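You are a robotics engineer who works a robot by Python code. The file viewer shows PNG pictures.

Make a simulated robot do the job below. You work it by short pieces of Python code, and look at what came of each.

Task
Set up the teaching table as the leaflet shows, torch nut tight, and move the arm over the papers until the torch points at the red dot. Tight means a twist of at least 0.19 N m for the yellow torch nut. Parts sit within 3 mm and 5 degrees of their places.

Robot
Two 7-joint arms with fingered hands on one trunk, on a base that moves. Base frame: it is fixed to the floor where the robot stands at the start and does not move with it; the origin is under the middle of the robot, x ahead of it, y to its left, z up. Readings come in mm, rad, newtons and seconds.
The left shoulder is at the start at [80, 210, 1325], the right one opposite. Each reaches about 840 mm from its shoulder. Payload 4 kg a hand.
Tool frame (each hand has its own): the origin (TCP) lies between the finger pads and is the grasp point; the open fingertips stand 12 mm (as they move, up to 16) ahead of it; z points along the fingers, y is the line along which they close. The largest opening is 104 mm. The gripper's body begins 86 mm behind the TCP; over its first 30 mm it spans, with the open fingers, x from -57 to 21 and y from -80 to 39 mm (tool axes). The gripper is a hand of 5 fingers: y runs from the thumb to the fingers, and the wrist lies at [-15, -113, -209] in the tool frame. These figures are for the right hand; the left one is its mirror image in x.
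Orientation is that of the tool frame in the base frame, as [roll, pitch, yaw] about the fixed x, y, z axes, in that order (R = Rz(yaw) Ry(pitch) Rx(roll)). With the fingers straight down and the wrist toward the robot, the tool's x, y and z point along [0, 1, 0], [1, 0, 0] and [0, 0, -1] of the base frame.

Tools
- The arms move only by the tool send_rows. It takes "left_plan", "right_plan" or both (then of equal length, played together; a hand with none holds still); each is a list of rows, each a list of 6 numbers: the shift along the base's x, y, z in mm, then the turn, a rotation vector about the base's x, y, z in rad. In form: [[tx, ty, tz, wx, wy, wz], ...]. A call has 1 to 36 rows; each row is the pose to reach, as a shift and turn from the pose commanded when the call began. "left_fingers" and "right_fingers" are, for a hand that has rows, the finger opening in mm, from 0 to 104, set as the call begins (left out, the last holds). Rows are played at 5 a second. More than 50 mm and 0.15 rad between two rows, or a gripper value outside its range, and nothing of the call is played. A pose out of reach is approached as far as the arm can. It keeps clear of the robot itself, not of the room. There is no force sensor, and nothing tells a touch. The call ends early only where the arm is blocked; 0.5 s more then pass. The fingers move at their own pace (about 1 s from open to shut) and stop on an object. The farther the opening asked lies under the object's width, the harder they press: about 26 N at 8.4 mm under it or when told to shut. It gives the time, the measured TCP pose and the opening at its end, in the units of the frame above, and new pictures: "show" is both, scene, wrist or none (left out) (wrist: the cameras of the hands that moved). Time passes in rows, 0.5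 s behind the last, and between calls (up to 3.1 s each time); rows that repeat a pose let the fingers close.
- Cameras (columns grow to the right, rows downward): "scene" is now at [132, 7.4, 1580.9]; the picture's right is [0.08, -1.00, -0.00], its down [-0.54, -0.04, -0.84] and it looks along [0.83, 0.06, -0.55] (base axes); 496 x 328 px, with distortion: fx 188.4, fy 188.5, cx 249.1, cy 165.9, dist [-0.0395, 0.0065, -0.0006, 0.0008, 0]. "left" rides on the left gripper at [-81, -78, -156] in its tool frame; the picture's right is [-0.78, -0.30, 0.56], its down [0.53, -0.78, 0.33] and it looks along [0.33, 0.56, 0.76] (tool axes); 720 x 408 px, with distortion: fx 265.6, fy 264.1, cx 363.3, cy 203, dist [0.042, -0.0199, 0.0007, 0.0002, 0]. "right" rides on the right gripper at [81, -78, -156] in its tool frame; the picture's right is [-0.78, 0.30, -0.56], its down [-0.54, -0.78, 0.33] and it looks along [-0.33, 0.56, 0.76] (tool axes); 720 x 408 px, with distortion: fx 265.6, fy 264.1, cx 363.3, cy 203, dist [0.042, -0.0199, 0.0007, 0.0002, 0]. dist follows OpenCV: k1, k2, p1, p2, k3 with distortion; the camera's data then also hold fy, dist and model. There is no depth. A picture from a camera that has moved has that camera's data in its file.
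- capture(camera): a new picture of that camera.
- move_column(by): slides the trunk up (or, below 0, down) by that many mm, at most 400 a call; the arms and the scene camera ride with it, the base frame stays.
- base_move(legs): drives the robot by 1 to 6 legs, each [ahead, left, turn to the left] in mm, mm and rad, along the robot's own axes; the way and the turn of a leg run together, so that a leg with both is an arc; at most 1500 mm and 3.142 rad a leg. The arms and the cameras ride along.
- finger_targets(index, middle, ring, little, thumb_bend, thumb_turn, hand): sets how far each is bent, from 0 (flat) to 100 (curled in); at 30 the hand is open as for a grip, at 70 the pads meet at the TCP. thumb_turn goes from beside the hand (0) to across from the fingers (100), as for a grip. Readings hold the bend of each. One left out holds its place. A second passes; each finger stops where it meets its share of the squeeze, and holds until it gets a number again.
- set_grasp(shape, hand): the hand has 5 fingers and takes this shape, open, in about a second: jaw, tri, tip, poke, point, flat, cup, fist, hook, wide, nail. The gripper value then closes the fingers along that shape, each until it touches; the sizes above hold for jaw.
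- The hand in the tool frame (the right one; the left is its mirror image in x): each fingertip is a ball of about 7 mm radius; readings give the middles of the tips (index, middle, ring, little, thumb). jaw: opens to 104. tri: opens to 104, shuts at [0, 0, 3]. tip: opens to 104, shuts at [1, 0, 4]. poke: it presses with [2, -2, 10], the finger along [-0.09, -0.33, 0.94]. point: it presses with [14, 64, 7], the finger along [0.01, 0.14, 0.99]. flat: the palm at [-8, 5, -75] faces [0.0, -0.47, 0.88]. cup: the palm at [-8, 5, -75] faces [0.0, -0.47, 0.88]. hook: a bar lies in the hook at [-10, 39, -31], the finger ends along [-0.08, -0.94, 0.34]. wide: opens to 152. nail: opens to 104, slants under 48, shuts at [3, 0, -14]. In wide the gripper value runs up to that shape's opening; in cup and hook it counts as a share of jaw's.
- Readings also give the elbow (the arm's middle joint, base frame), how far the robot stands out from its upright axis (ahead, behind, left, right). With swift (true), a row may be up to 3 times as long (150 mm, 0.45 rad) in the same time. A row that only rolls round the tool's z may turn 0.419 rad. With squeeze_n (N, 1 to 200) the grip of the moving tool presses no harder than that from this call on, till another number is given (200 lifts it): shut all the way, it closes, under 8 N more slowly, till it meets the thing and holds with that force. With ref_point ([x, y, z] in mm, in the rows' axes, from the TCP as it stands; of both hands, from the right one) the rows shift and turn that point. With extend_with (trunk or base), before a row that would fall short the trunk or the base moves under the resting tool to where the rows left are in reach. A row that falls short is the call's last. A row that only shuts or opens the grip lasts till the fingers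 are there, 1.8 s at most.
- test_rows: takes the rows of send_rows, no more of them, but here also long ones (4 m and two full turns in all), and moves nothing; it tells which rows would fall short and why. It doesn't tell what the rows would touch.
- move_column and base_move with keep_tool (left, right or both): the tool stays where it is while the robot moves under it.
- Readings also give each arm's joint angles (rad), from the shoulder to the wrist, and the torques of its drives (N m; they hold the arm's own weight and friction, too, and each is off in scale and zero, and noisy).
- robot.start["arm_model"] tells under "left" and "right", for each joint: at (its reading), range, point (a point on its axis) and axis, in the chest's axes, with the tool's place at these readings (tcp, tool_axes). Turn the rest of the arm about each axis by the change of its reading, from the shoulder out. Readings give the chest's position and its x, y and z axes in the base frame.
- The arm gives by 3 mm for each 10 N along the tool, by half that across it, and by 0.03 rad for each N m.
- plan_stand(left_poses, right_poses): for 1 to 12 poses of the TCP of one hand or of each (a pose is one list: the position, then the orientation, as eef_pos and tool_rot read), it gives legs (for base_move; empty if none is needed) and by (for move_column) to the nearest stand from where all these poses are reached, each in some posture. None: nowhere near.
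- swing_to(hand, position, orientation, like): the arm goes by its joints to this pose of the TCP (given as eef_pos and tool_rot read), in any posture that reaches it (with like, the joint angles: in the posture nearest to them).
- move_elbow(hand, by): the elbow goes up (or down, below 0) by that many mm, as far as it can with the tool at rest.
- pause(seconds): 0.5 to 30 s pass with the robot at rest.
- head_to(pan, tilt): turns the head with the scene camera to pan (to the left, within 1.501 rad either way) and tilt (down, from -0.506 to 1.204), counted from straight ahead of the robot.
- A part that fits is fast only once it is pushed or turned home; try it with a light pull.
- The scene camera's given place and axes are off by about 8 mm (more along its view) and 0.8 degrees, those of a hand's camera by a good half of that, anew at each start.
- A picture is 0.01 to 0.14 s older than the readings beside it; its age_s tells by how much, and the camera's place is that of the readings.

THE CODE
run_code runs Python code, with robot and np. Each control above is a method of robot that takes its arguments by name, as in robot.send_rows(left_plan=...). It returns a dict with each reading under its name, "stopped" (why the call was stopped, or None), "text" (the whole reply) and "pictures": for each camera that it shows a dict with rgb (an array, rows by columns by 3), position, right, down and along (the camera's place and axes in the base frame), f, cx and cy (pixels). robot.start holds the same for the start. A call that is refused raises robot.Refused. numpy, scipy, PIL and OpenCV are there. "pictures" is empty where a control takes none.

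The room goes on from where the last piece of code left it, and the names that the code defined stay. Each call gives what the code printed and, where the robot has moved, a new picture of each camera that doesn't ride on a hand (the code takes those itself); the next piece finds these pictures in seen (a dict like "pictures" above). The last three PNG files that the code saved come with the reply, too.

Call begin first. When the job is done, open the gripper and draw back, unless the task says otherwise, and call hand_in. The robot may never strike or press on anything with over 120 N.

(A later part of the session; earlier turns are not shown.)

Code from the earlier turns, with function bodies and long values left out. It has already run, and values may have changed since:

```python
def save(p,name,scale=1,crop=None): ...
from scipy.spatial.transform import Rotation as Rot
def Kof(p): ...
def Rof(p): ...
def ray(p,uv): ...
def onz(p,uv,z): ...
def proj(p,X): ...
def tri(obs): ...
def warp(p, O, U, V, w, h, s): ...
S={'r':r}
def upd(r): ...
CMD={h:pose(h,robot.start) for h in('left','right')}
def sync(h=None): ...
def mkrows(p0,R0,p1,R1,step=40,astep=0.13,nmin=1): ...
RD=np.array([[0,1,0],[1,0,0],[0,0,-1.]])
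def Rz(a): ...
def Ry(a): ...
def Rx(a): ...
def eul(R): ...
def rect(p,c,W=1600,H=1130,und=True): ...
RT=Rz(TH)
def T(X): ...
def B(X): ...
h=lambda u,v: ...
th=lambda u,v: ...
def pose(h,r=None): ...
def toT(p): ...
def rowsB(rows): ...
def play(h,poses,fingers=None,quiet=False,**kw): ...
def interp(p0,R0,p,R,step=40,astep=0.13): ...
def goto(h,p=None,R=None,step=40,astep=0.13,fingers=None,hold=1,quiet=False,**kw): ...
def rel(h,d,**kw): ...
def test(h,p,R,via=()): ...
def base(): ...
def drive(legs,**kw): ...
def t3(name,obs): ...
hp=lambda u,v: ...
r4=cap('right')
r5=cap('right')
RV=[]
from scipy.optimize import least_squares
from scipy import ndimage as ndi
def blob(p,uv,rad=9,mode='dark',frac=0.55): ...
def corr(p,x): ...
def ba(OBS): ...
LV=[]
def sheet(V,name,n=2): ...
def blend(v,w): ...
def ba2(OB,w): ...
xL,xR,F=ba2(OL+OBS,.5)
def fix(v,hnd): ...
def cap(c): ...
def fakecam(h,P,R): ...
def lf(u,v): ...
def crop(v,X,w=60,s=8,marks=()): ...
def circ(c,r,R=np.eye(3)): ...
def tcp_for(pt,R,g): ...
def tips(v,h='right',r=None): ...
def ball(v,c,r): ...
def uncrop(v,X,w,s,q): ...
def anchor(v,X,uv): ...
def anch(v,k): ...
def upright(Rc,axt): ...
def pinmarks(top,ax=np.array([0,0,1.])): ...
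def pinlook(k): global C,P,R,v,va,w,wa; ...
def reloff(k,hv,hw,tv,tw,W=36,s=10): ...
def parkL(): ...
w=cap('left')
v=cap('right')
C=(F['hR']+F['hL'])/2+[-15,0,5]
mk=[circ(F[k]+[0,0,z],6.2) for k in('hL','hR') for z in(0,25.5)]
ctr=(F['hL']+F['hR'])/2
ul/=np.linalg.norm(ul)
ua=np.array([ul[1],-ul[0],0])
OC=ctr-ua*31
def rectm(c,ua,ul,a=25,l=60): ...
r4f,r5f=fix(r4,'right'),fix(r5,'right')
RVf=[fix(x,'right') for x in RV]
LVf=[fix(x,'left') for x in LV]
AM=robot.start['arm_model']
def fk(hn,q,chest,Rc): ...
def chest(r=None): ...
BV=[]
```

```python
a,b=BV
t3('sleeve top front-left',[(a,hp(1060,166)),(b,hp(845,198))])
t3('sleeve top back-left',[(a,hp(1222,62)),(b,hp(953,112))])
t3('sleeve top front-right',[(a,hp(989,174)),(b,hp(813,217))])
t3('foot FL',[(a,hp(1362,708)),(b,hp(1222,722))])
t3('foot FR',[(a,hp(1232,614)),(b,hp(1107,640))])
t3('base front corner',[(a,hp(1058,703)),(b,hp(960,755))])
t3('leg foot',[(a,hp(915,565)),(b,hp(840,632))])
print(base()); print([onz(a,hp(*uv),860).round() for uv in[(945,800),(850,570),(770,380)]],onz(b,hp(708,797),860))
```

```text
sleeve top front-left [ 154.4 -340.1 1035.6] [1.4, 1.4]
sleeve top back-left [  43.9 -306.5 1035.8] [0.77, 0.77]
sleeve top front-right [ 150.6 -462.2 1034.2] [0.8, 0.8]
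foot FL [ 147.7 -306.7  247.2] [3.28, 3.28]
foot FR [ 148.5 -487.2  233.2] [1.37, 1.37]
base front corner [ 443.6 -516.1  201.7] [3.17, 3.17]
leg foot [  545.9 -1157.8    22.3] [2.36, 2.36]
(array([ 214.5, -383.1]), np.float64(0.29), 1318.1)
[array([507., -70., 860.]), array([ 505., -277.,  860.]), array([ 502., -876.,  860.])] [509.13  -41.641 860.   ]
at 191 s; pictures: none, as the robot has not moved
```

```python
goto('left',(450,0,1200),Rz(-60)@Ry(-15)@RD,quiet=True)
goto('left',(600,-110,1330),RD)
WALL=1128.; ZT=860.
LQ0=np.array([759,-497,864.]); LU=np.array([0,420,0.]); LVv=np.array([150,0,259.])
def dquad(X,O,U,V):
    d=X-O; u=np.clip(d@U/(U@U),0,1); v=np.clip(d@V/(V@V),0,1); return np.linalg.norm(d-u[:,None]*U-v[:,None]*V,axis=1)
def dseg(X,a,b):
    a=np.array(a,float);b=np.array(b,float); t=np.clip((X-a)@(b-a)/((b-a)@(b-a)),0,1); return np.linalg.norm(X-a-t[:,None]*(b-a),axis=1)
TA=dict(post=np.array([985,-1005.]),elb=np.array([762,-1090.]),hold=np.array([574,-1085.]))
def spheres(hn,P,R,pts):
    m=np.array([1,1,1.]) if hn=='right' else np.array([-1,1,1.])
    H=[((81,-78,-156),28,'cam'),((40,-78,-160),20,'cam'),((-15,-72,-153),40,'hand'),((0,-30,-115),26,'hand'),((-35,-30,-115),26,'hand'),((3,20,-80),22,'hand'),((-38,20,-80),22,'hand'),((-46,55,-45),13,'hand'),((8,60,-40),13,'hand'),((5,-55,-70),20,'hand')]
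    out=[(P+R@(m*np.array(c)),r,n) for c,r,n in H]+[(pts[5],58,'wrist')]
    out+=[(pts[5]+(pts[3]-pts[5])*t,50,'fore') for t in np.linspace(.15,.85,8)]+[(pts[3],70,'elbow')]
    out+=[(pts[1]+(pts[3]-pts[1])*t,65,'upper') for t in np.linspace(0,.8,5)]
    return out
def clear(hn,P,R,pts,skip=()):
    sp=spheres(hn,P,R,pts); X=np.array([s[0] for s in sp]); rr=np.array([s[1] for s in sp])
    D={'leaflet':dquad(X,LQ0,LU,LVv),'strut':dquad(X,np.array([940,-415,860.]),np.array([0,260,0.]),np.array([-60,0,215.])),'wall':WALL-X[:,0],
       'table':np.where(X[:,0]>430,X[:,2]-872,999),'torch':dseg(X,(690,-177,870),(690,-177,1100))-25,
       'tarm':np.minimum.reduce([dseg(X,np.r_[TA['post'],870],np.r_[TA['post'],1085])-35,dseg(X,np.r_[TA['post'],1090],np.r_[TA['elb'],1090])-35,dseg(X,np.r_[TA['elb'],1060],np.r_[TA['hold'],1060])-45])}
    return {k:(round(float((d-rr).min())),sp[int((d-rr).argmin())][2]) for k,d in D.items() if k not in skip}
def clr(hn,**kw):
    P,R,pts=fk(hn,S['r'][hn+'_joint angles'],*chest()); return clear(hn,P,R,pts,**kw)
def iks(hn,P,R,ch,Rc,q0,elev=None):
    lo,hi=np.array(AM[hn]['range']).T
    def f(q):
        p,Rr,pts=fk(hn,q,ch,Rc); e=[(p-P)/1,Rot.from_matrix(Rr@R.T).as_rotvec()*200,(q-q0)*0.5]
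        if elev is not None: e.append([(pts[3][2]-elev)*.1])
        return np.concatenate(e)
    s=least_squares(f,np.clip(q0,lo+.03,hi-.03),bounds=(lo+.02,hi-.02)); return s.x,np.linalg.norm(s.fun[:6])
TP=np.array([1040,-279,885.]); RTg=Rz(77.3)@RD
q0=np.array([0.4,1.588,-1.07,0.894,1.251,-1.318,0.003])
for ba_,bl,hd,cz in[(455,-500,40,1400),(490,-450,15,1400),(470,-500,25,1350)]:
    print(ba_,bl,hd,cz)
    for el in(1200,1280,1360):
      for P in(TP,TP+[8,0,45]):
        ch=np.array([ba_+3,bl,cz]); q,e=iks('right',P,RTg,ch,Rz(hd),q0,el); p,Rr,pts=fk('right',q,ch,Rz(hd)); c=clear('right',p,Rr,pts)
        pts2=pts; print('  ',round(e,1),q.round(2),pts[3].round(),c['leaflet'],c['wall'],'fore',round(min(dquad(np.array([s[0]]),LQ0,LU,LVv)[0]-s[1] for s in spheres('right',p,Rr,pts) if s[2]=='fore')))
```

```text
time: 192.3
left_eef_pos: [406.1, 130.1, 1102.7]
left_tool_rot: [2.669, 0.047, 0.4]
left_grip_width: 4.6
left_shape: jaw
left_bend: [69.0, 69.0, 68.0, 68.0, 68.0, 100.0]
left_fingertips: [[-5.9, 8.5, 4.3], [10.6, 8.8, 4.4], [27.1, 9.9, 0.3], [43.0, 12.4, -12.7], [0.3, -9.9, 2.5]]
left_joint angles: [1.864, 1.785, -2.15, 1.497, 2.831, -1.667, -2.196]
left_joint torques: [0.43, 11.2, 3.41, -0.58, 0.93, -0.79, 0.02]
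left_elbow: [160.6, 148.4, 1400.2]
left hand out of reach, approached as far as the arm can: row 5 (row 5: the arm would meet the robot's body; short by 22.0 mm and 0.105 rad)
right_eef_pos: [895.0, -486.4, 1149.0]
right_tool_rot: [3.136, -0.002, 2.382]
right_grip_width: 27.2
right_
time: 192.9
left_eef_pos: [405.3, 131.4, 1102.9]
left_tool_rot: [2.67, 0.046, 0.4]
left_grip_width: 4.6
left_shape: jaw
left_bend: [69.0, 69.0, 68.0, 68.0, 68.0, 100.0]
left_fingertips: [[-5.9, 8.5, 4.3], [10.6, 8.8, 4.4], [27.1, 9.9, 0.3], [43.0, 12.4, -12.7], [0.3, -9.9, 2.5]]
left_joint angles: [1.862, 1.785, -2.149, 1.494, 2.831, -1.67, -2.196]
left_joint torques: [-0.22, 11.0, 3.26, -0.75, 0.79, -0.73, 0.03]
left_elbow: [159.6, 147.3, 1397.9]
left hand out of reach, approached as far as the arm can: row 1 (row 1: the arm would meet the robot's body; short by 27.0 mm and 0.122 rad)
right_eef_pos: [894.8, -486.7, 1149.4]
right_tool_rot: [3.135, 0.002, 2.382]
right_grip_width: 27.2
right_s
left at [ 426.     9.6 1102.9] err [-174.   119.6 -227.1] [-0.38  -0.35  -1.421] w 4.6 t 192.9
455 -500 40 1400
   0.0 [ 0.68  0.84 -1.46  0.83  1.38 -0.61 -0.71] [ 875. -628. 1200.] (3, 'fore') (18, 'hand') fore 3
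   0.0 [ 0.73  0.85 -1.35  0.95  1.23 -0.75 -0.61] [ 874. -638. 1200.] (20, 'fore') (10, 'hand') fore 20
   0.0 [ 0.62  1.12 -2.08  0.83  2.14 -0.34 -0.82] [ 927. -606. 1279.] (42, 'fore') (18, 'hand') fore 42
   0.0 [ 0.71  1.13 -1.9   0.95  1.75 -0.47 -0.57] [ 926. -634. 1280.] (28, 'cam') (10, 'hand') fore 61
   0.7 [ 0.52  1.24 -2.38  0.83  2.84 -0.25 -1.21] [ 938. -574. 1316.] (43, 'cam') (18, 'hand') fore 51
   0.0 [ 0.54  1.38 -2.42  0.95  2.84 -0.25 -1.12] [ 947. -579. 1358.] (28, 'cam') (10, 'hand') fore 75
490 -450 15 1400
   0.0 [ 0.05  0.86 -1.19  0.57  1.41 -0.67 -0.9 ] [ 843. -604. 1200.] (-13, 'fore') (18, 'hand') fore -13
   0.0 [ 0.1   0.87 -1.09  0.72  1.22 -0.8  -0.77] [ 845. -615. 1200.] (8, 'fore') (10, 'hand') fore 8
   0.0 [ 0.03  1.12 -2.09  0.57  2.48 -0.43 -1.08] [ 892. -586. 1279.] (30, 'fore') (18, 'hand') fore 30
   0.0 [ 0.14  1.14 -1.84  0.72  1.96 -0.53 -0.78] [ 896. -618. 1280.] (28, 'cam') (10, 'hand') fore 53
   1.0 [-0.02  1.18 -2.31  0.58  2.84 -0.39 -1.22] [ 897. -570. 1299.] (36, 'fore') (18, 'hand') fore 36
   0.3 [ 0.02  1.32 -2.37  0.72  2.84 -0.38 -1.13] [ 910. -577. 1340.] (27, 'cam') (10, 'hand') fore 67
470 -500 25 1350
   0.0 [ 0.28  1.04 -1.59  0.75  1.58 -0.61 -0.61] [ 890. -638. 1200.] (11, 'fore') (18, 'hand') fore 11
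   0.0 [ 0.32  1.05 -1.43  0.85  1.4  -0.75 -0.53] [ 891. -648. 1200.] (27, 'fore') (10, 'hand') fore 27
   0.0 [ 0.19  1.29 -2.22  0.75  2.47 -0.37 -0.86] [ 918. -602. 1279.] (39, 'fore') (18, 'hand') fore 39
   0.0 [ 0.29  1.3  -1.98  0.85  2.02 -0.5  -0.59] [ 922. -632. 1280.] (28, 'cam') (10, 'hand') fore 60
   1.0 [ 0.13  1.35 -2.41  0.76  2.84 -0.33 -1.04] [ 918. -583. 1300.] (42, 'fore') (18, 'hand') fore 42
   0.4 [ 0.16  1.47 -2.43  0.86  2.84 -0.36 -0.97] [ 923. -588. 1337.] (27, 'cam') (10, 'hand') fore 70
at 193 s; pictures: scene
```

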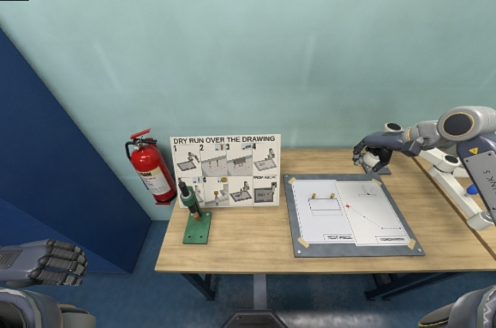

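```python
def swing(hn,P,R,like=None):
    a=dict(hand=hn,position=list(map(float,B(P))),orientation=eul(RT@R))
    if like is not None: a['like']=list(map(float,like))
    r=upd(robot.swing_to(**a)); sync(hn); print(hn,pose(hn)[0],r[hn+'_joint angles'],T(r[hn+'_elbow'])); return r
swing('left',(600,0,1310),RD,[1.2,1.6,-0.8,1.7,1.3,-1.7,0.6])
```

```text
left [ 600.097    0.236 1310.9  ] [1.642, 1.703, -0.88, 1.843, 1.726, -1.569, 0.297] [ 255.139  118.897 1354.8  ]
at 196 s; pictures: scene
```

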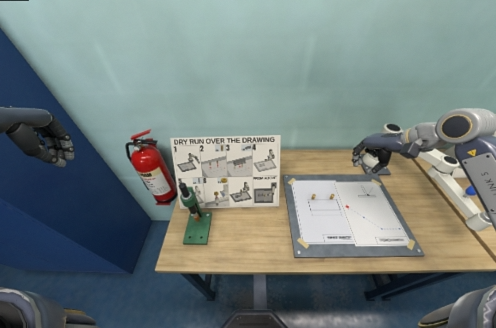

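```python
def hpf(im):
    g=im.astype(float).mean(2); return ndi.gaussian_filter(g,1.5)-ndi.gaussian_filter(g,12)
best=[]
for A in range(1100,1200,5):
    ims_=[hpf(warp(x,(A,-330,1020),(0,-1,0),(0,0,-1),330,130,1)) for x in(r4f,r5f,RVf[3],RVf[0])]
    c=np.corrcoef([i[15:-15,15:-15].ravel() for i in ims_]); best.append((A,round(c[np.triu_indices(4,1)].mean(),2)))
print(best)
goto('right',(594,-713,1250),Rz(35)@RD)
r=upd(robot.move_column(by=100)); sync(); print(base())
drive([[0,0,np.radians(35-base()[1])]])
(ba_,bl),hd,_=base(); d=Rz(-hd)@np.array([400-ba_,-500-bl,0]); drive([[d[0],d[1],0]])
print(CMD['right'][0],CMD['left'][0],clr('right'),clr('left'))
```

```text
[(1100, np.float64(0.06)), (1105, np.float64(0.05)), (1110, np.float64(0.02)), (1115, np.float64(0.04)), (1120, np.float64(0.05)), (1125, np.float64(0.05)), (1130, np.float64(0.05)), (1135, np.float64(0.04)), (1140, np.float64(0.03)), (1145, np.float64(0.03)), (1150, np.float64(0.03)), (1155, np.float64(0.03)), (1160, np.float64(0.02)), (1165, np.float64(0.02)), (1170, np.float64(0.02)), (1175, np.float64(0.02)), (1180, np.float64(0.03)), (1185, np.float64(0.02)), (1190, np.float64(0.01)), (1195, np.float64(0.0))]
right at [ 589.4 -714.5 1246.8] err [-4.6 -1.5 -3.2] [0.005 0.002 0.001] w 27.2 t 198.5
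(array([ 214.5, -383.1]), np.float64(0.29), 1427.9)
base (array([ 212.6, -386.6]), np.float64(33.63), 1428.2)
base (array([ 404.9, -495.2]), np.float64(33.58), 1427.7)
[ 898.02  -567.198 1345.9  ] [ 512.776   33.174 1410.9  ] {'leaflet': (251, 'hand'), 'strut': (315, 'hand'), 'wall': (156, 'hand'), 'table': (412, 'elbow'), 'torch': (454, 'hand'), 'tarm': (231, 'elbow')} {'leaflet': (482, 'hand'), 'strut': (523, 'hand'), 'wall': (551, 'hand'), 'table': (567, 'hand'), 'torch': (391, 'upper'), 'tarm': (800, 'upper')}
at 204 s; pictures: scene
```

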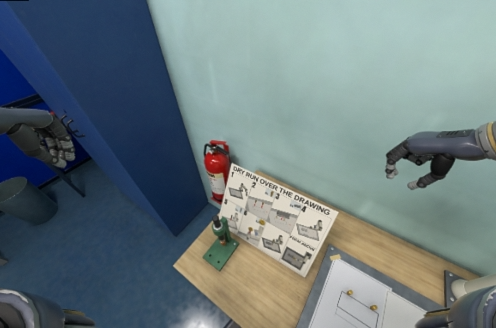

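```python
(ba_,bl),hd,_=base(); d=Rz(-hd)@np.array([465-ba_,-495-bl,0]); drive([[d[0],d[1],0]])
r=upd(robot.set_grasp(shape='wide',hand='right')); print(r['right_fingertips'],r['right_grip_width'])
def st(hn='right'):
    r=S['r']; print('  elbow',T(r[hn+'_elbow']).round(),np.round(r[hn+'_joint angles'],2),'trunk',r['chest position'][2],clr(hn))
for P,R in[((980,-680,1250),RTg),((1020,-660,1100),RTg),((1035,-600,980),RTg)]:
    t=test('right',P,R)
    if 'short' in t: print(t); break
    r=goto('right',P,R,hold=2,squeeze_n=200); st()
v1=cap('right'); save(v1,'r.png',2)
```

```text
base (array([ 462.1, -495.1]), np.float64(33.69), 1427.9)
[[5.3, 80.5, -11.9], [-11.2, 79.7, -9.6], [-27.9, 72.8, -12.8], [-47.8, 69.4, -29.7], [-1.6, -82.0, -11.8]] 146.0
right at [ 976.2 -677.9 1249.1] err [-3.8  2.1 -0.9] [-0.001 -0.005  0.002] w 151.4 t 208.5
  elbow [ 733. -880. 1281.] [ 1.76  1.1  -0.99  1.74 -1.45  1.78  2.3 ] trunk 1428.4 {'leaflet': (206, 'hand'), 'strut': (300, 'hand'), 'wall': (85, 'hand'), 'table': (342, 'elbow'), 'torch': (471, 'upper'), 'tarm': (179, 'elbow')}
right at [1014.4 -662.  1101.6] err [-5.6 -2.   1.6] [-0.001 -0.005  0.002] w 151.4 t 210.0
  elbow [ 720. -837. 1225.] [ 1.75  0.85 -1.22  1.55 -1.74  1.54  2.02] trunk 1428.4 {'leaflet': (140, 'hand'), 'strut': (230, 'hand'), 'wall': (47, 'hand'), 'table': (258, 'hand'), 'torch': (471, 'upper'), 'tarm': (179, 'elbow')}
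right at [1030.5 -598.4  983.7] err [-4.5  1.6  3.7] [-0.001 -0.005  0.002] w 151.4 t 212.0
  elbow [ 730. -793. 1191.] [ 1.6   0.66 -1.32  1.33 -1.9   1.27  1.9 ] trunk 1428.8 {'leaflet': (135, 'hand'), 'strut': (170, 'hand'), 'wall': (30, 'hand'), 'table': (139, 'hand'), 'torch': (462, 'hand'), 'tarm': (203, 'elbow')}
at 212 s; pictures: scene, r.png
```

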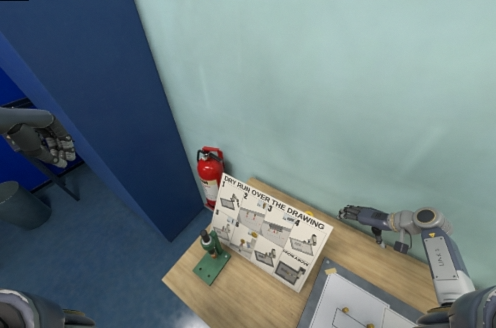

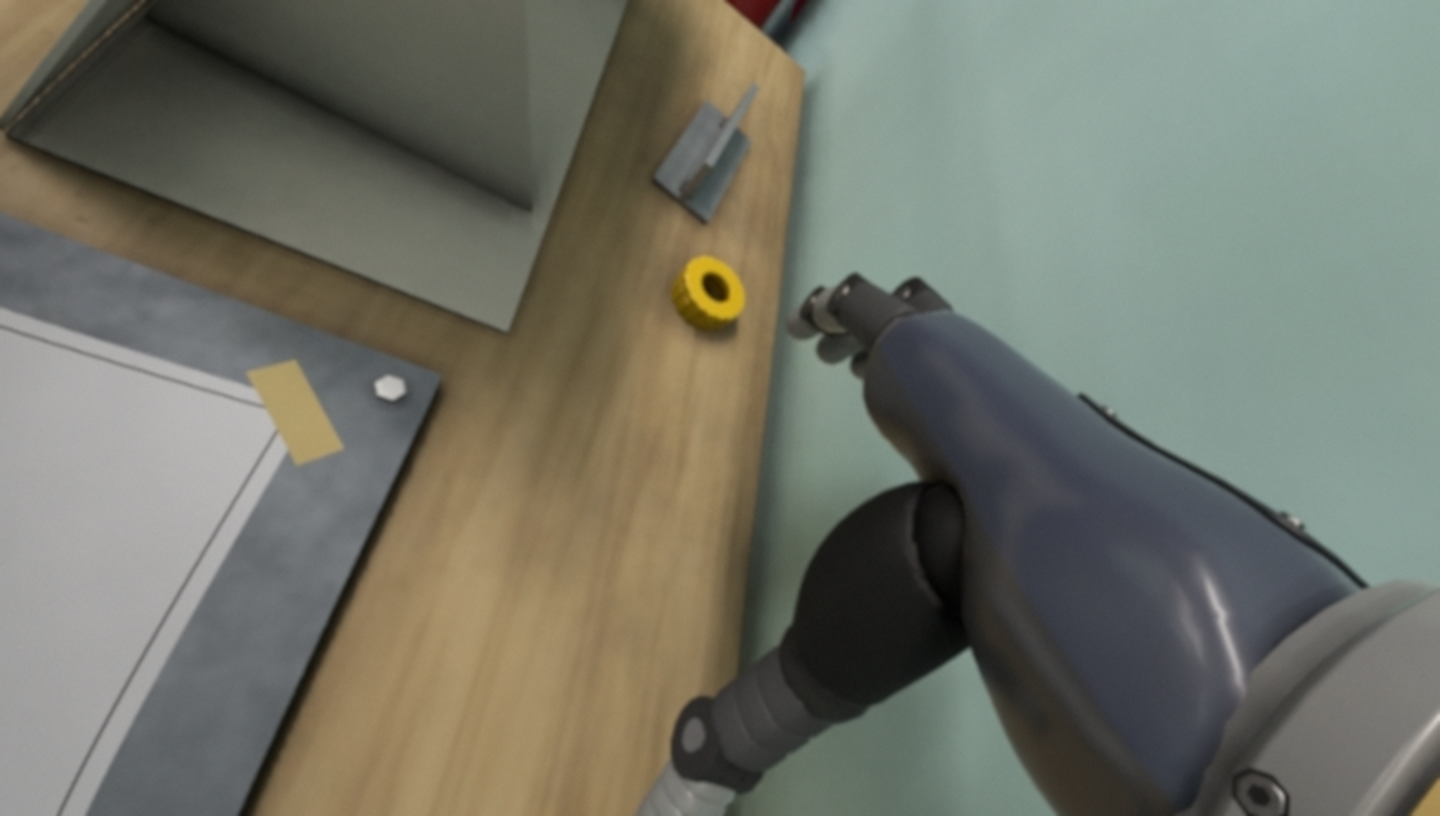

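```python
def tmodel(x):
    ca,cl,z0,yaw,L,W,H=x; u=np.array([-np.sin(yaw),np.cos(yaw),0]); f=np.array([np.cos(yaw),np.sin(yaw),0]); c=np.array([ca,cl,z0]); zz=np.array([0,0,1.])
    return dict(nf=c-u*L/2-f*W/2,nb=c-u*L/2+f*W/2,ff=c+u*L/2-f*W/2,fb=c+u*L/2+f*W/2,wn=c-u*L/2+zz*H,wf=c+u*L/2+zz*H,c=c,u=u,f=f)
TO=[(r4f,dict(nf=(309,260),nb=(374,254),ff=(261,144),fb=(326,144),wn=(342,235),wf=(291,112))),
    (r5f,dict(nf=(126,222),nb=(232,205),ff=(17,51),fb=(125,43),wn=(166,171))),
    (v1,dict(nf=(654,178),nb=(707,219),ff=(706,101),fb=(751,142),wn=(709,165),wf=(756,85)))]
def tfit(TO,x0):
    s=least_squares(lambda x:np.concatenate([proj(v,tmodel(x)[k])[0]-hp(*uv) for v,d in TO for k,uv in d.items()]),x0,x_scale=[1,1,1,.01,1,1,1]); print(s.x,np.degrees(s.x[3]),s.fun.round(1)); return s.x
xT=tfit(TO,[1040,-279,864,-.22,120,50,36])
print([onz(v1,hp(*uv),860).round() for uv in[(805,70),(780,300),(745,620)]])
def tmarks(x):
    m=tmodel(x); return [np.array([m[k] for k in('nf','nb','fb','ff','nf')]),np.array([m['wn']-[0,0,x[6]],m['wn'],m['wf'],m['wf']-[0,0,x[6]]])]
save(crop(v1,tmodel(xT)['c'],70,7,tmarks(xT)),'c.png')
r=upd(robot.move_elbow(hand='right',by=130)); st()
```

```text
[1038.088 -282.656  867.947   -0.225  118.056   48.563   37.954] -12.905444063130032 [ 0.5  1.2  0.4  1.4 -0.8  0.4 -0.2  1.2  0.8 -0.1 -0.2  1.1 -0.4 -0.2 -0.1 -0.5  0.7 -1.  -0.8 -0.7 -0.2 -1.3 -0.3 -0.6 -0.1  1.3  0.4  0.  -0.1
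  0.2 -0.5 -0.3 -0.   0.8]
[array([1131.,  -52.,  860.]), array([1128., -371.,  860.]), array([1125., -614.,  860.])]
  elbow [ 789. -868. 1314.] [ 1.56  1.16 -1.95  1.33 -1.24  0.77  1.9 ] trunk 1429.8 {'leaflet': (136, 'hand'), 'strut': (172, 'hand'), 'wall': (29, 'hand'), 'table': (140, 'hand'), 'torch': (463, 'hand'), 'tarm': (194, 'elbow')}
at 213 s; pictures: scene, c.png
```

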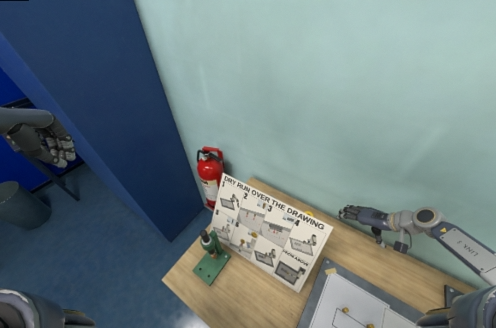

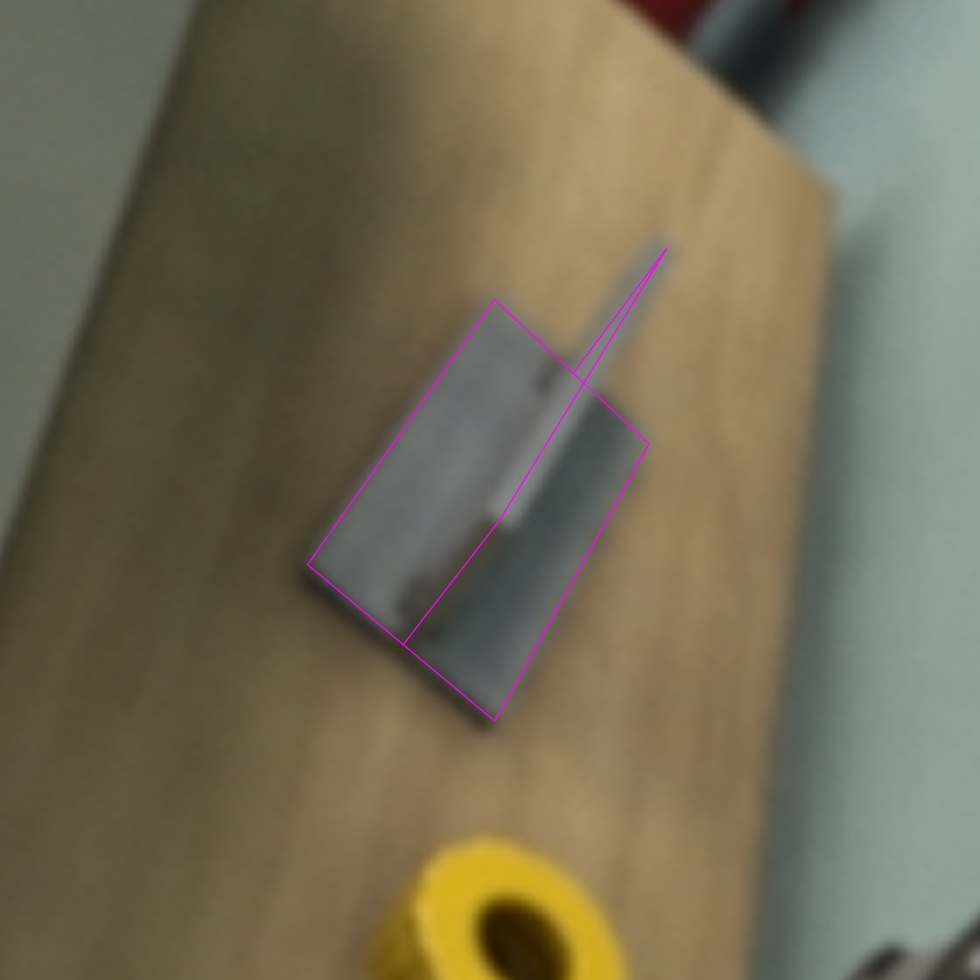

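```python
r=goto('right',fingers=142,hold=3); print(r['right_fingertips'])
RTg=Rz(77.1+0.7)@RD
for P in[(1038,-540,950),(1038,-480,935),(1038,-430,928),(1038,-390,925)]:
    r=goto('right',P,RTg,hold=1,step=20); st()
    c=clr('right')
    if r['bad'] or c['leaflet'][0]<40: break
v2=cap('right'); save(v2,'r.png',2)
```

```text
right at [1030.5 -598.9  982.1] err [-4.5  1.1  2.1] [ 0.002 -0.004  0.002] w 143.8 t 214.8
[[5.7, 76.7, -10.3], [-11.2, 77.5, -8.9], [-27.3, 78.5, -13.0], [-43.9, 71.5, -30.7], [0.5, -77.2, -9.5]]
right at [1035.1 -538.3  950.6] err [-2.9  1.7  0.6] [-0.003 -0.002  0.003] w 142.9 t 216.2
  elbow [ 825. -832. 1297.] [ 1.38  1.09 -1.97  1.26 -1.3   0.66  2.  ] trunk 1429.6 {'leaflet': (79, 'cam'), 'strut': (132, 'hand'), 'wall': (26, 'hand'), 'table': (108, 'hand'), 'torch': (423, 'hand'), 'tarm': (195, 'elbow')}
right at [1033.7 -477.3  934.8] err [-4.3  2.7 -0.2] [-0.003 -0.     0.001] w 142.9 t 217.4
  elbow [ 855. -796. 1291.] [ 1.2   1.06 -1.99  1.21 -1.34  0.56  2.14] trunk 1429.2 {'leaflet': (29, 'cam'), 'strut': (108, 'cam'), 'wall': (26, 'hand'), 'table': (91, 'hand'), 'torch': (384, 'cam'), 'tarm': (209, 'elbow')}
at 217 s; pictures: scene, r.png
```

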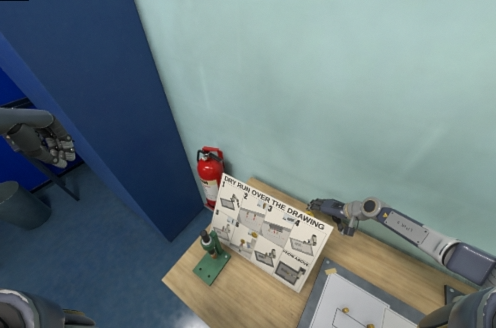

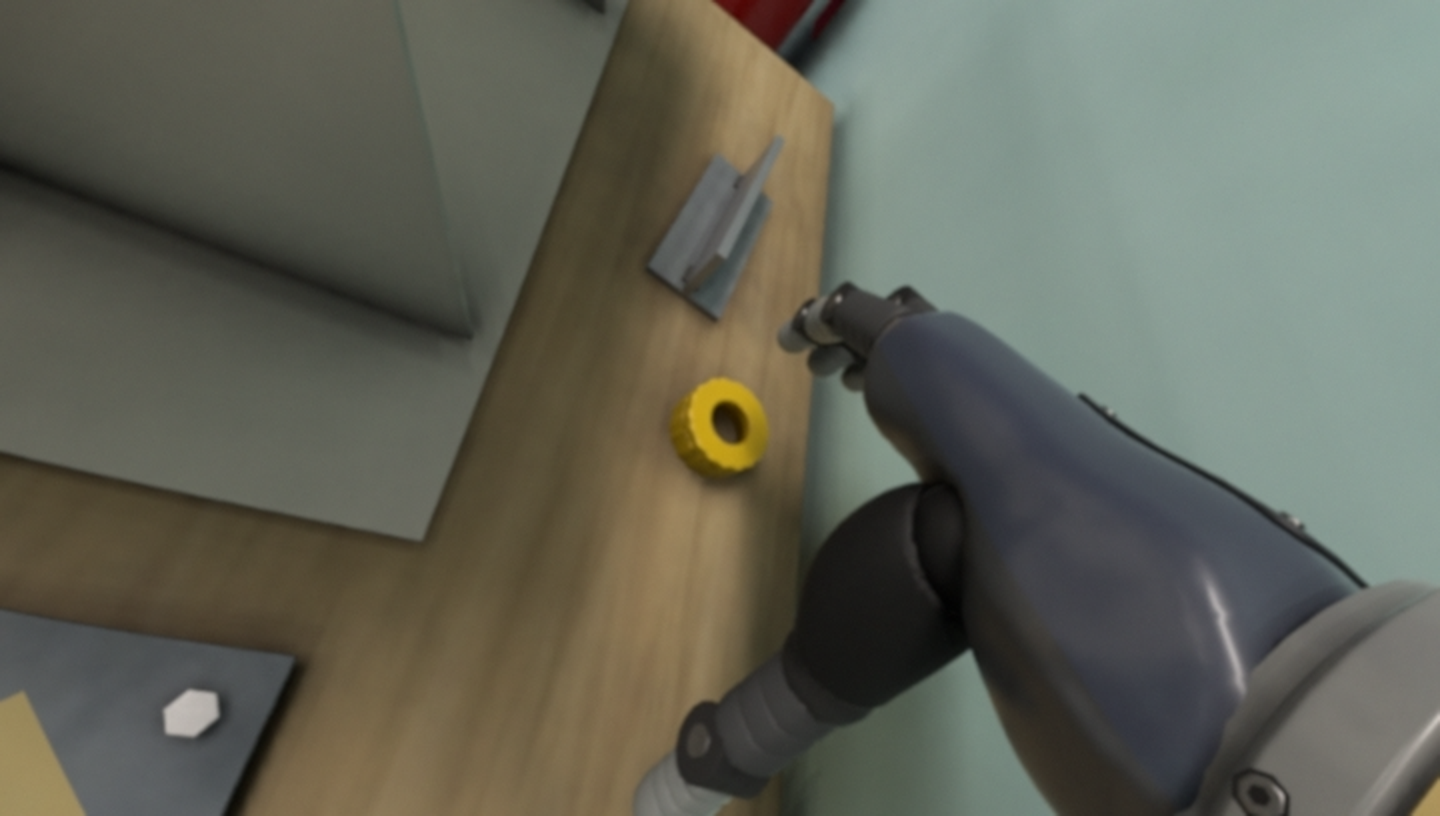

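```python
TO.append((v2,dict(nf=(647,265),nb=(718,318),ff=(716,155),fb=(772,200),wn=(720,255),wf=(782,136))))
xT=tfit(TO,xT)
RTr=Rz(87)@Rx(4)@RD
for P in[(1048,-470,924),(1048,-430,924),(1048,-395,924),(1048,-365,924),(1048,-340,924)]:
    r=goto('right',P,RTr,hold=1,step=15); st()
    c=clr('right')
    if r['bad'] or c['leaflet'][0]<35: break
v3=cap('right'); save(v3,'r.png',2)
```

```text
[1037.72  -283.301  868.887   -0.224  117.946   48.331   38.172] -12.844768277400274 [ 0.6  1.2  0.4  1.4 -0.8  0.4 -0.3  1.1  0.9 -0.1 -0.3  1.  -0.3 -0.2 -0.1 -0.5  0.5 -1.1 -1.1 -0.8 -0.3 -1.5 -0.2 -0.8 -0.   1.   0.5 -0.2 -0.
 -0.2 -0.2 -0.7  0.1  0.3  0.   0.3 -0.4  0.5  0.5 -0.6 -0.1  1.5  0.3  0.1 -0.6  1. ]
right at [1044.3 -469.1  925.9] err [-3.7  0.9  1.9] [ 0.002 -0.003 -0.001] w 142.9 t 218.5
  elbow [ 868. -767. 1273.] [ 1.07  1.01 -1.83  0.96 -1.18  0.8   1.84] trunk 1429.6 {'leaflet': (55, 'cam'), 'strut': (113, 'hand'), 'wall': (5, 'wrist'), 'table': (84, 'hand'), 'torch': (383, 'hand'), 'tarm': (220, 'elbow')}
right at [1044.5 -429.8  924.8] err [-3.5  0.2  0.8] [ 0.001 -0.003 -0.001] w 142.9 t 219.5
  elbow [ 883. -736. 1270.] [ 0.96  1.01 -1.82  0.94 -1.19  0.75  1.91] trunk 1428.6 {'leaflet': (41, 'cam'), 'strut': (97, 'cam'), 'wall': (6, 'wrist'), 'table': (82, 'hand'), 'torch': (362, 'hand'), 'tarm': (236, 'elbow')}
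right at [1043.8 -394.7  925.6] err [-4.2  0.3  1.6] [ 0.001 -0.003 -0.001] w 142.9 t 220.6
  elbow [ 892. -715. 1274.] [ 0.85  1.01 -1.81  0.9  -1.18  0.72  1.97] trunk 1428.6 {'leaflet': (39, 'cam'), 'strut': (74, 'cam'), 'wall': (7, 'wrist'), 'table': (83, 'hand'), 'torch': (345, 'hand'), 'tarm': (252, 'elbow')}
right at [1045.  -365.7  923.5] err [-3.  -0.7 -0.5] [ 0.001 -0.003 -0.001] w 142.9 t 221.7
  elbow [ 900. -686. 1271.] [ 0.75  1.01 -1.78  0.83 -1.17  0.7   1.99] trunk 1428.6 {'leaflet': (42, 'cam'), 'strut': (64, 'cam'), 'wall': (5, 'wrist'), 'table': (81, 'hand'), 'torch': (330, 'cam'), 'tarm': (271, 'elbow')}
right at [1045.  -338.   923.8] err [-3.   2.  -0.2] [ 0.001 -0.003 -0.001] w 142.9 t 222.7
  elbow [ 905. -664. 1273.] [ 0.65  1.01 -1.75  0.77 -1.16  0.69  2.01] trunk 1428.6 {'leaflet': (42, 'cam'), 'strut': (60, 'cam'), 'wall': (4, 'wrist'), 'table': (81, 'hand'), 'torch': (312, 'cam'), 'tarm': (291, 'elbow')}
at 223 s; pictures: scene, r.png
```

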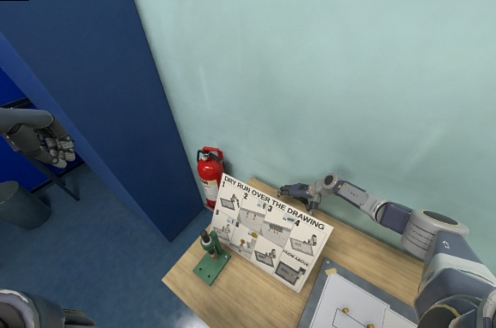

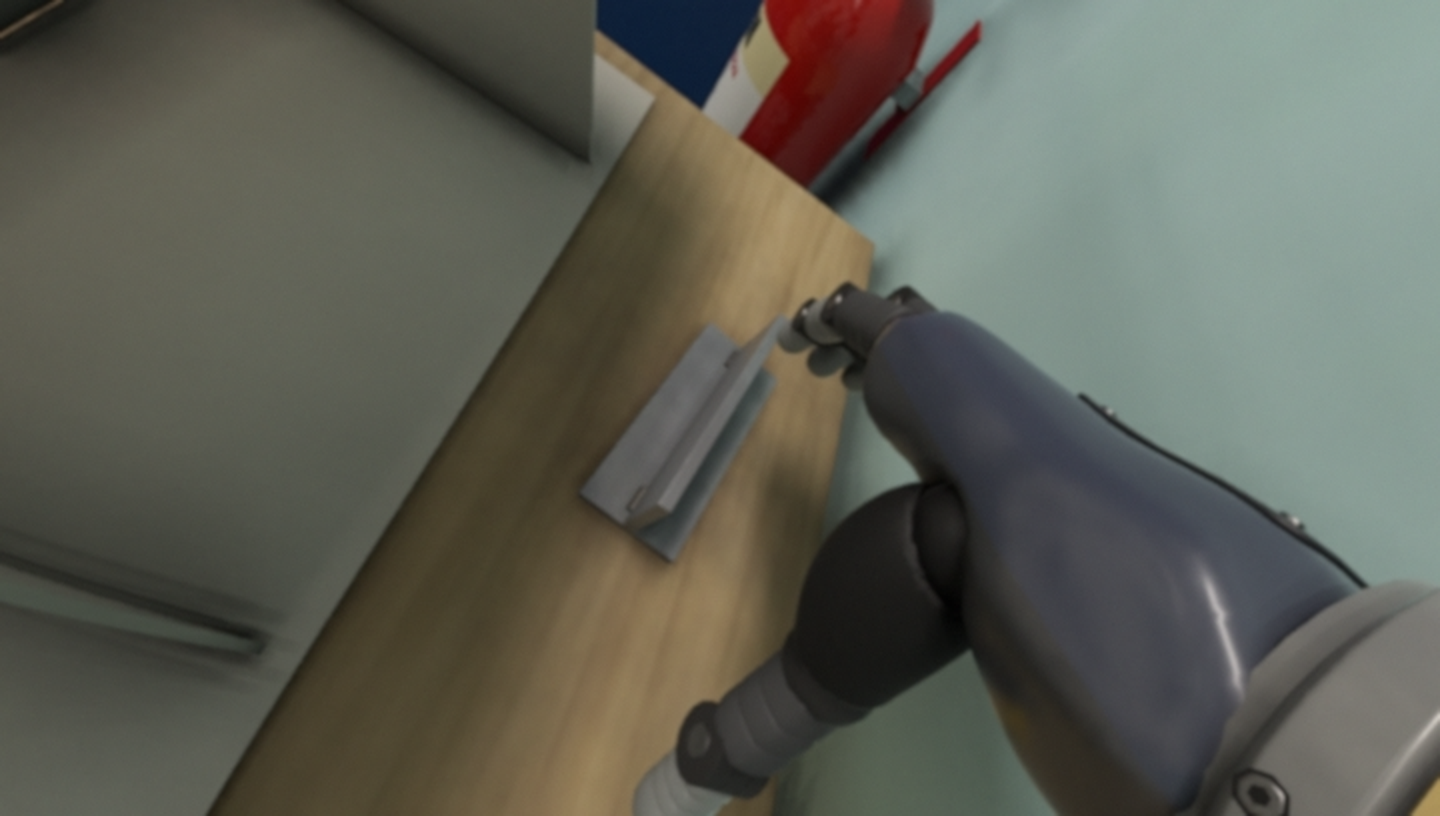

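```python
TO.append((v3,dict(nf=(581,493),nb=(672,559),ff=(709,324),fb=(775,377),wn=(665,509),wf=(782,318))))
xT=tfit(TO[1:],xT); m=tmodel(xT)
RTg=Rz(90+np.degrees(xT[3])-0.9)@Rx(3)@RD
GT=np.array([-1.6,0,-3.])
print(RTg@np.array([-2.7,67,0])-RTg@np.array([-0.5,-67,0]),m['u']*134)
def prec(hn,P,R,tol=0.9,n=2,**kw):
    off=CMD[hn][0]-pose(hn)[0]
    r=goto(hn,np.array(P)+np.clip(off,-4,4)*0.8,R,hold=2,**kw)
    for i in range(n):
        v=cap(hn); e=np.array(P)-v['tool'][0]
        if np.linalg.norm(e)<tol*1.5 or r['bad']: break
        r=rel(hn,np.clip(e*0.85,-5,5),hold=2,quiet=True)
    else: v=cap(hn)
    print('  prec err',(v['tool'][0]-P).round(1)); return v
v4=prec('right',tcp_for(np.r_[m['c'][:2],924],RTg,GT),RTg,step=15); st()
tp=tips(v4)
save(crop(v4,m['c']+[0,0,30],130,4,tmarks(xT)+[ball(v4,tp[i],7) for i in(0,1,4)]),'c.png')
```

```text
[1038.171 -282.342  867.939   -0.217  117.717   48.205   38.134] -12.428267564021281 [ 0.2 -0.6 -0.1 -1.1  0.4 -0.9 -1.6 -0.9  0.1 -1.9  0.2 -0.4  0.2  1.1  0.3 -0.1 -0.3 -0.2  0.  -0.3 -0.2  0.4  0.5  0.6 -0.1  0.4  0.2 -0.5 -0.5
  1.3  0.6  0.4 -1.1  1.1 -1.   0.  -0.6  1.  -0.2 -0.3 -0.2  1.6 -1.  -0.7  0.3 -0.2]
[ 33.029 129.884  -0.115] [ 28.839 130.86    0.   ]
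right at [1033.8 -282.8  921.4] err [-5.1  0.7  0.2] [ 0.003 -0.003 -0.002] w 142.9 t 224.1
  prec err [ 0.4 -0.7  0.2]
  elbow [ 912. -627. 1283.] [ 0.52  1.05 -1.86  0.79 -1.24  0.46  2.4 ] trunk 1428.6 {'leaflet': (24, 'cam'), 'strut': (36, 'cam'), 'wall': (21, 'hand'), 'table': (78, 'hand'), 'torch': (251, 'cam'), 'tarm': (326, 'elbow')}
at 225 s; pictures: scene, c.png
```

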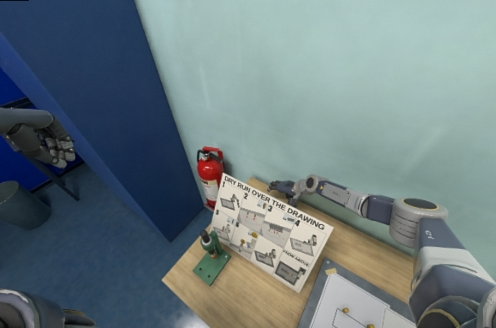

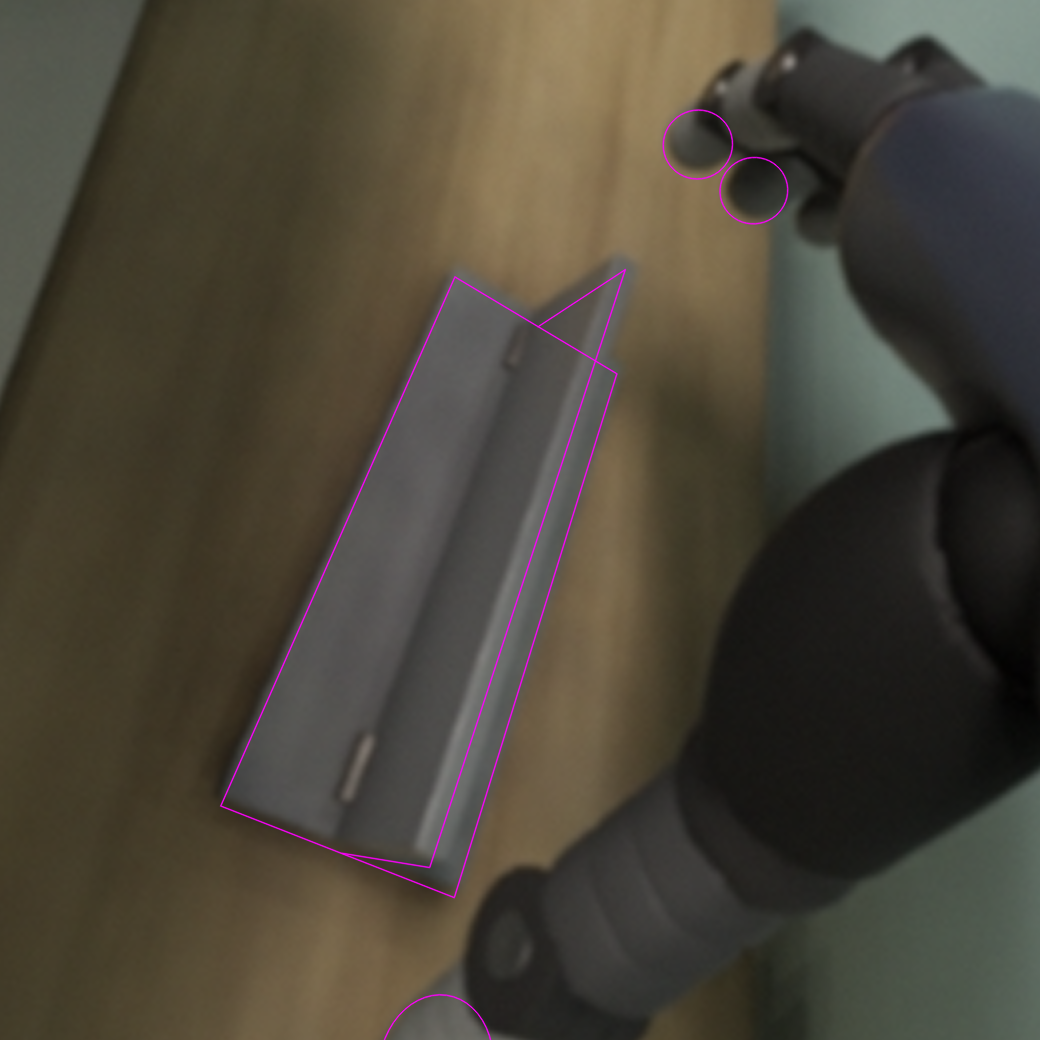

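```python
xT[1]+=1.0; m=tmodel(xT)
RTg=Rz(90+np.degrees(xT[3])+0.9)@Rx(3)@RD
v5=prec('right',tcp_for(np.r_[m['c'][:2],894],RTg,GT),RTg,step=8); st()
tp=tips(v5); print([((t-m['c'])@m['f'],(t-m['c'])@m['u'],t[2]) for t in tp])
save(crop(v5,m['c']+[0,0,20],130,4,tmarks(xT)+[ball(v5,tp[i],7) for i in(0,1,4)]),'c.png')
```

```text
right at [1036.3 -281.9  891.7] err [-3.1  0.   1.1] [ 0.003 -0.007 -0.003] w 142.9 t 226.9
  prec err [-0.6 -1.1  0.1]
  elbow [ 895. -616. 1260.] [ 0.45  0.96 -1.76  0.64 -1.17  0.49  2.19] trunk 1428.6 {'leaflet': (30, 'fore'), 'strut': (29, 'cam'), 'wall': (23, 'hand'), 'table': (49, 'hand'), 'torch': (253, 'cam'), 'tarm': (331, 'elbow')}
[(np.float64(-8.360064192391103), np.float64(75.31173317085732), np.float64(902.0978842648393)), (np.float64(8.446969196241676), np.float64(76.34118643582391), np.float64(899.9359743109728)), (np.float64(24.70221480382373), np.float64(77.53821603427846), np.float64(903.3055603949914)), (np.float64(42.17938506842751), np.float64(70.68872756368965), np.float64(920.2018033866543)), (np.float64(-0.674588421113455), np.float64(-80.59383224183462), np.float64(900.1285860350267))]
at 227 s; pictures: scene, c.png
```

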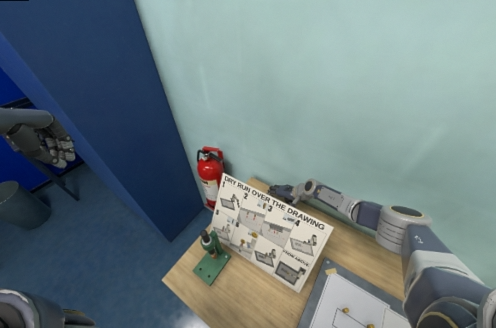

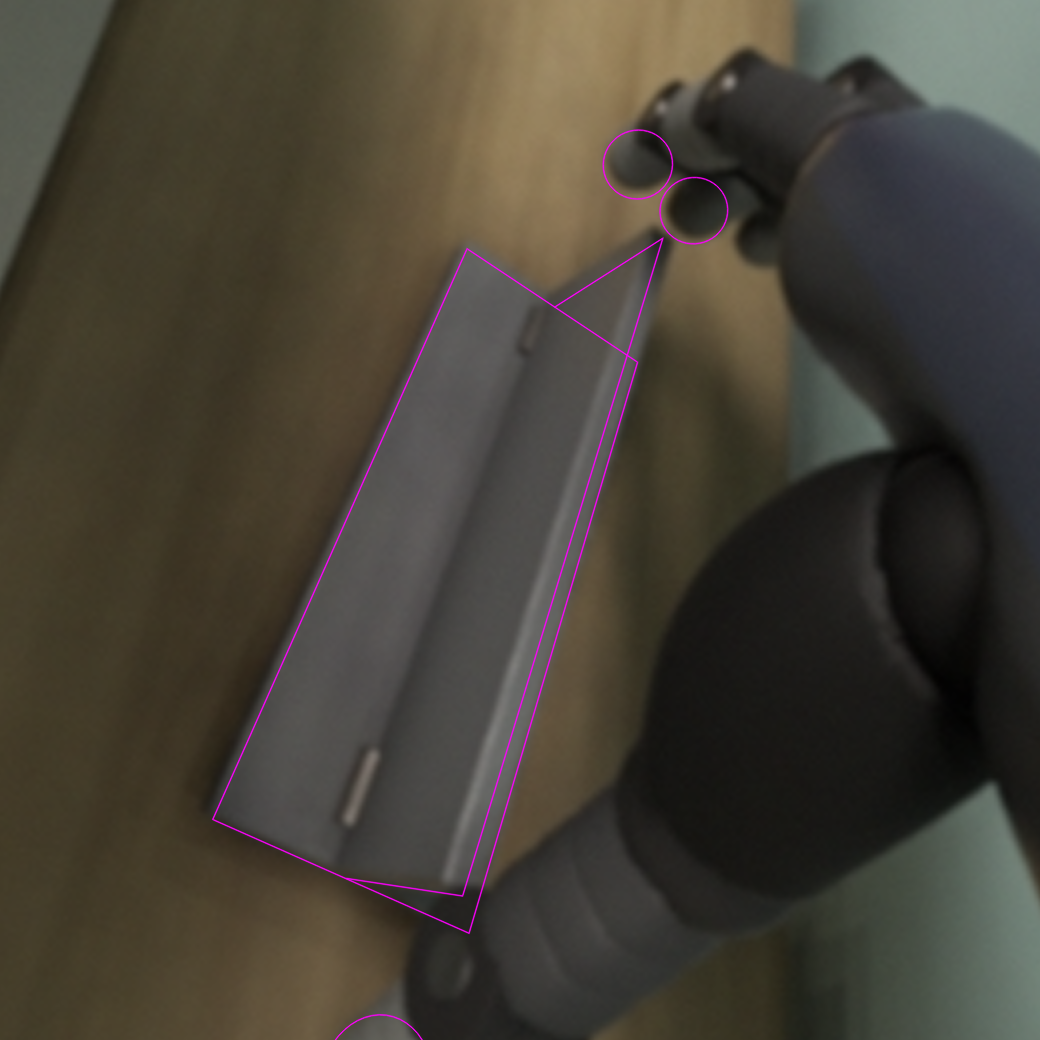

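```python
rel('right',m['u']*1.5+[0.5,0,-2],hold=1)
r=goto('right',fingers=124,hold=3,squeeze_n=18); print(r['right_fingertips'])
r=goto('right',fingers=100,hold=5,squeeze_n=18); print(r['right_fingertips'])
v6=cap('right'); tp=tips(v6); print(np.array([((t-m['c'])@m['f'],(t-m['c'])@m['u'],t[2]) for t in tp])); st()
save(crop(v6,m['c']+[0,0,20],130,4,tmarks(xT)+[ball(v6,tp[i],7) for i in(0,1,4)]),'c.png')
```

```text
right at [1037.  -280.7  889.9] err [-3.2 -0.3  1.3] [ 0.001 -0.007 -0.003] w 142.9 t 227.4
right at [1037.2 -279.9  890.6] err [-3.   0.5  2. ] [ 0.001 -0.007 -0.003] w 121.0 t 228.9
[[5.7, 69.0, -3.0], [-11.0, 68.6, -2.0], [-26.5, 69.6, -5.4], [-41.7, 63.3, -23.8], [0.0, -68.3, -4.3]]
right at [1036.6 -280.   889. ] err [-3.6  0.4  0.4] [ 0.001 -0.007 -0.005] w 100.2 t 231.0
[[6.7, 57.2, 2.2], [-12.3, 57.8, 3.9], [-28.4, 58.4, 0.9], [-42.8, 56.7, -17.6], [-0.5, -57.8, 2.9]]
[[ -9.561  56.577 887.569]
 [  9.334  57.401 885.005]
 [ 25.546  58.18  887.268]
 [ 40.795  56.6   905.086]
 [ -1.086 -58.33  886.192]]
  elbow [ 897. -611. 1259.] [ 0.44  0.96 -1.74  0.63 -1.17  0.5   2.18] trunk 1428.6 {'leaflet': (29, 'fore'), 'strut': (29, 'cam'), 'wall': (22, 'hand'), 'table': (47, 'hand'), 'torch': (252, 'cam'), 'tarm': (333, 'elbow')}
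at 231 s; pictures: scene, c.png
```

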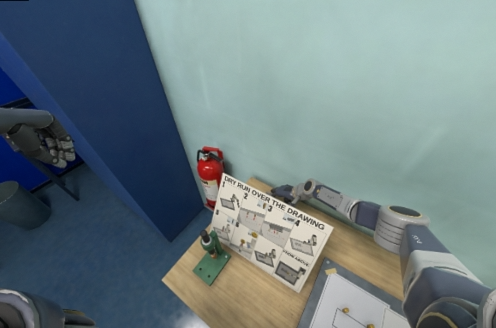

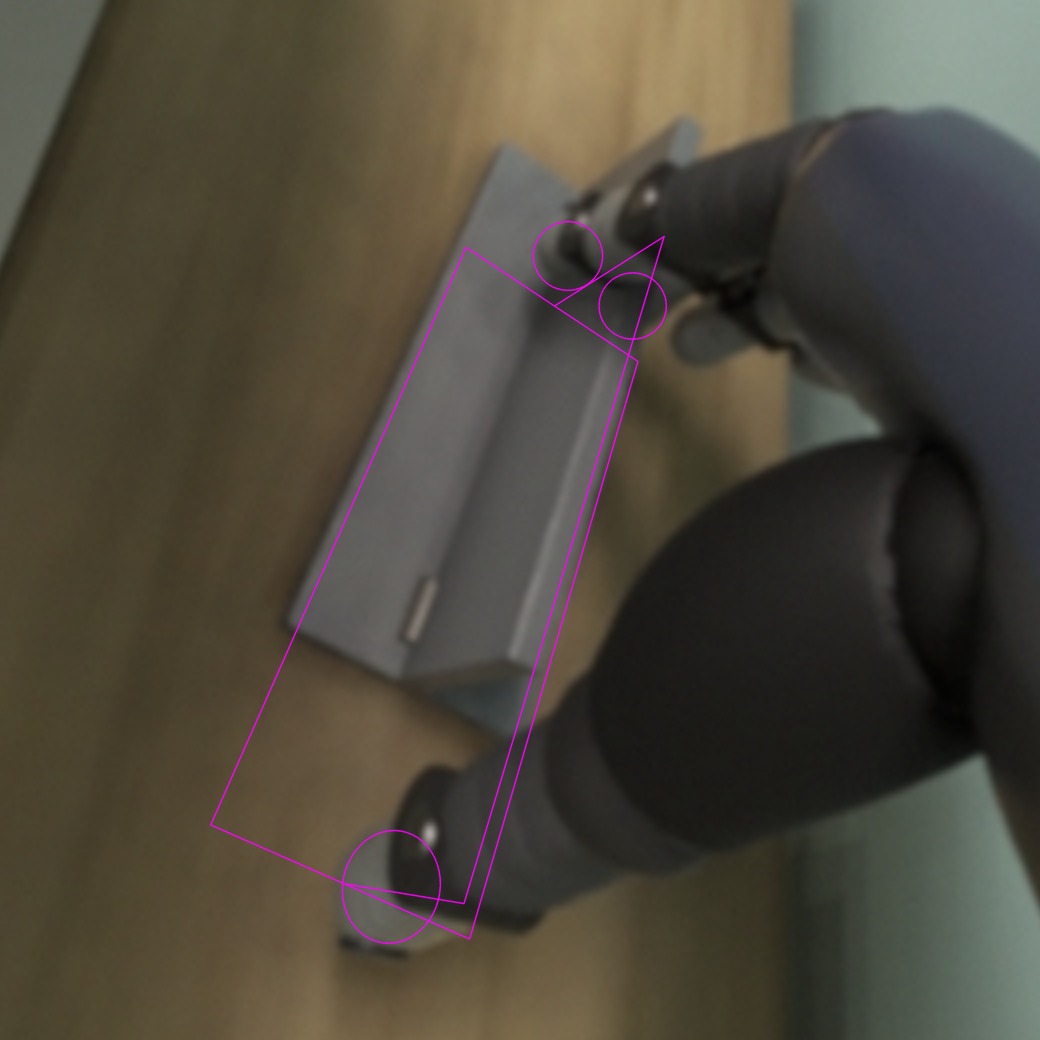

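```python
rel('right',-m['u']*30+[2,0,0],step=4,hold=2); st()
v7=cap('right'); tp=tips(v7); print(S['r']['right_fingertips'])
save(crop(v7,v7['tool'][0],130,4,tmarks(xT)+[ball(v7,tp[i],7) for i in(0,1,4)]),'c.png')
```

```text
right at [1032.6 -307.9  889.3] err [-3.2  1.8  0.7] [ 0.005 -0.01  -0.003] w 101.1 t 233.6
  elbow [ 898. -644. 1260.] [ 0.56  0.96 -1.81  0.74 -1.2   0.48  2.2 ] trunk 1428.4 {'leaflet': (31, 'fore'), 'strut': (25, 'cam'), 'wall': (26, 'hand'), 'table': (46, 'hand'), 'torch': (266, 'cam'), 'tarm': (306, 'elbow')}
[[5.5, 50.1, 4.9], [-11.3, 56.1, 4.2], [-28.4, 58.4, 0.9], [-42.9, 56.9, -19.2], [-0.5, -57.8, 2.9]]
at 234 s; pictures: scene, c.png
```

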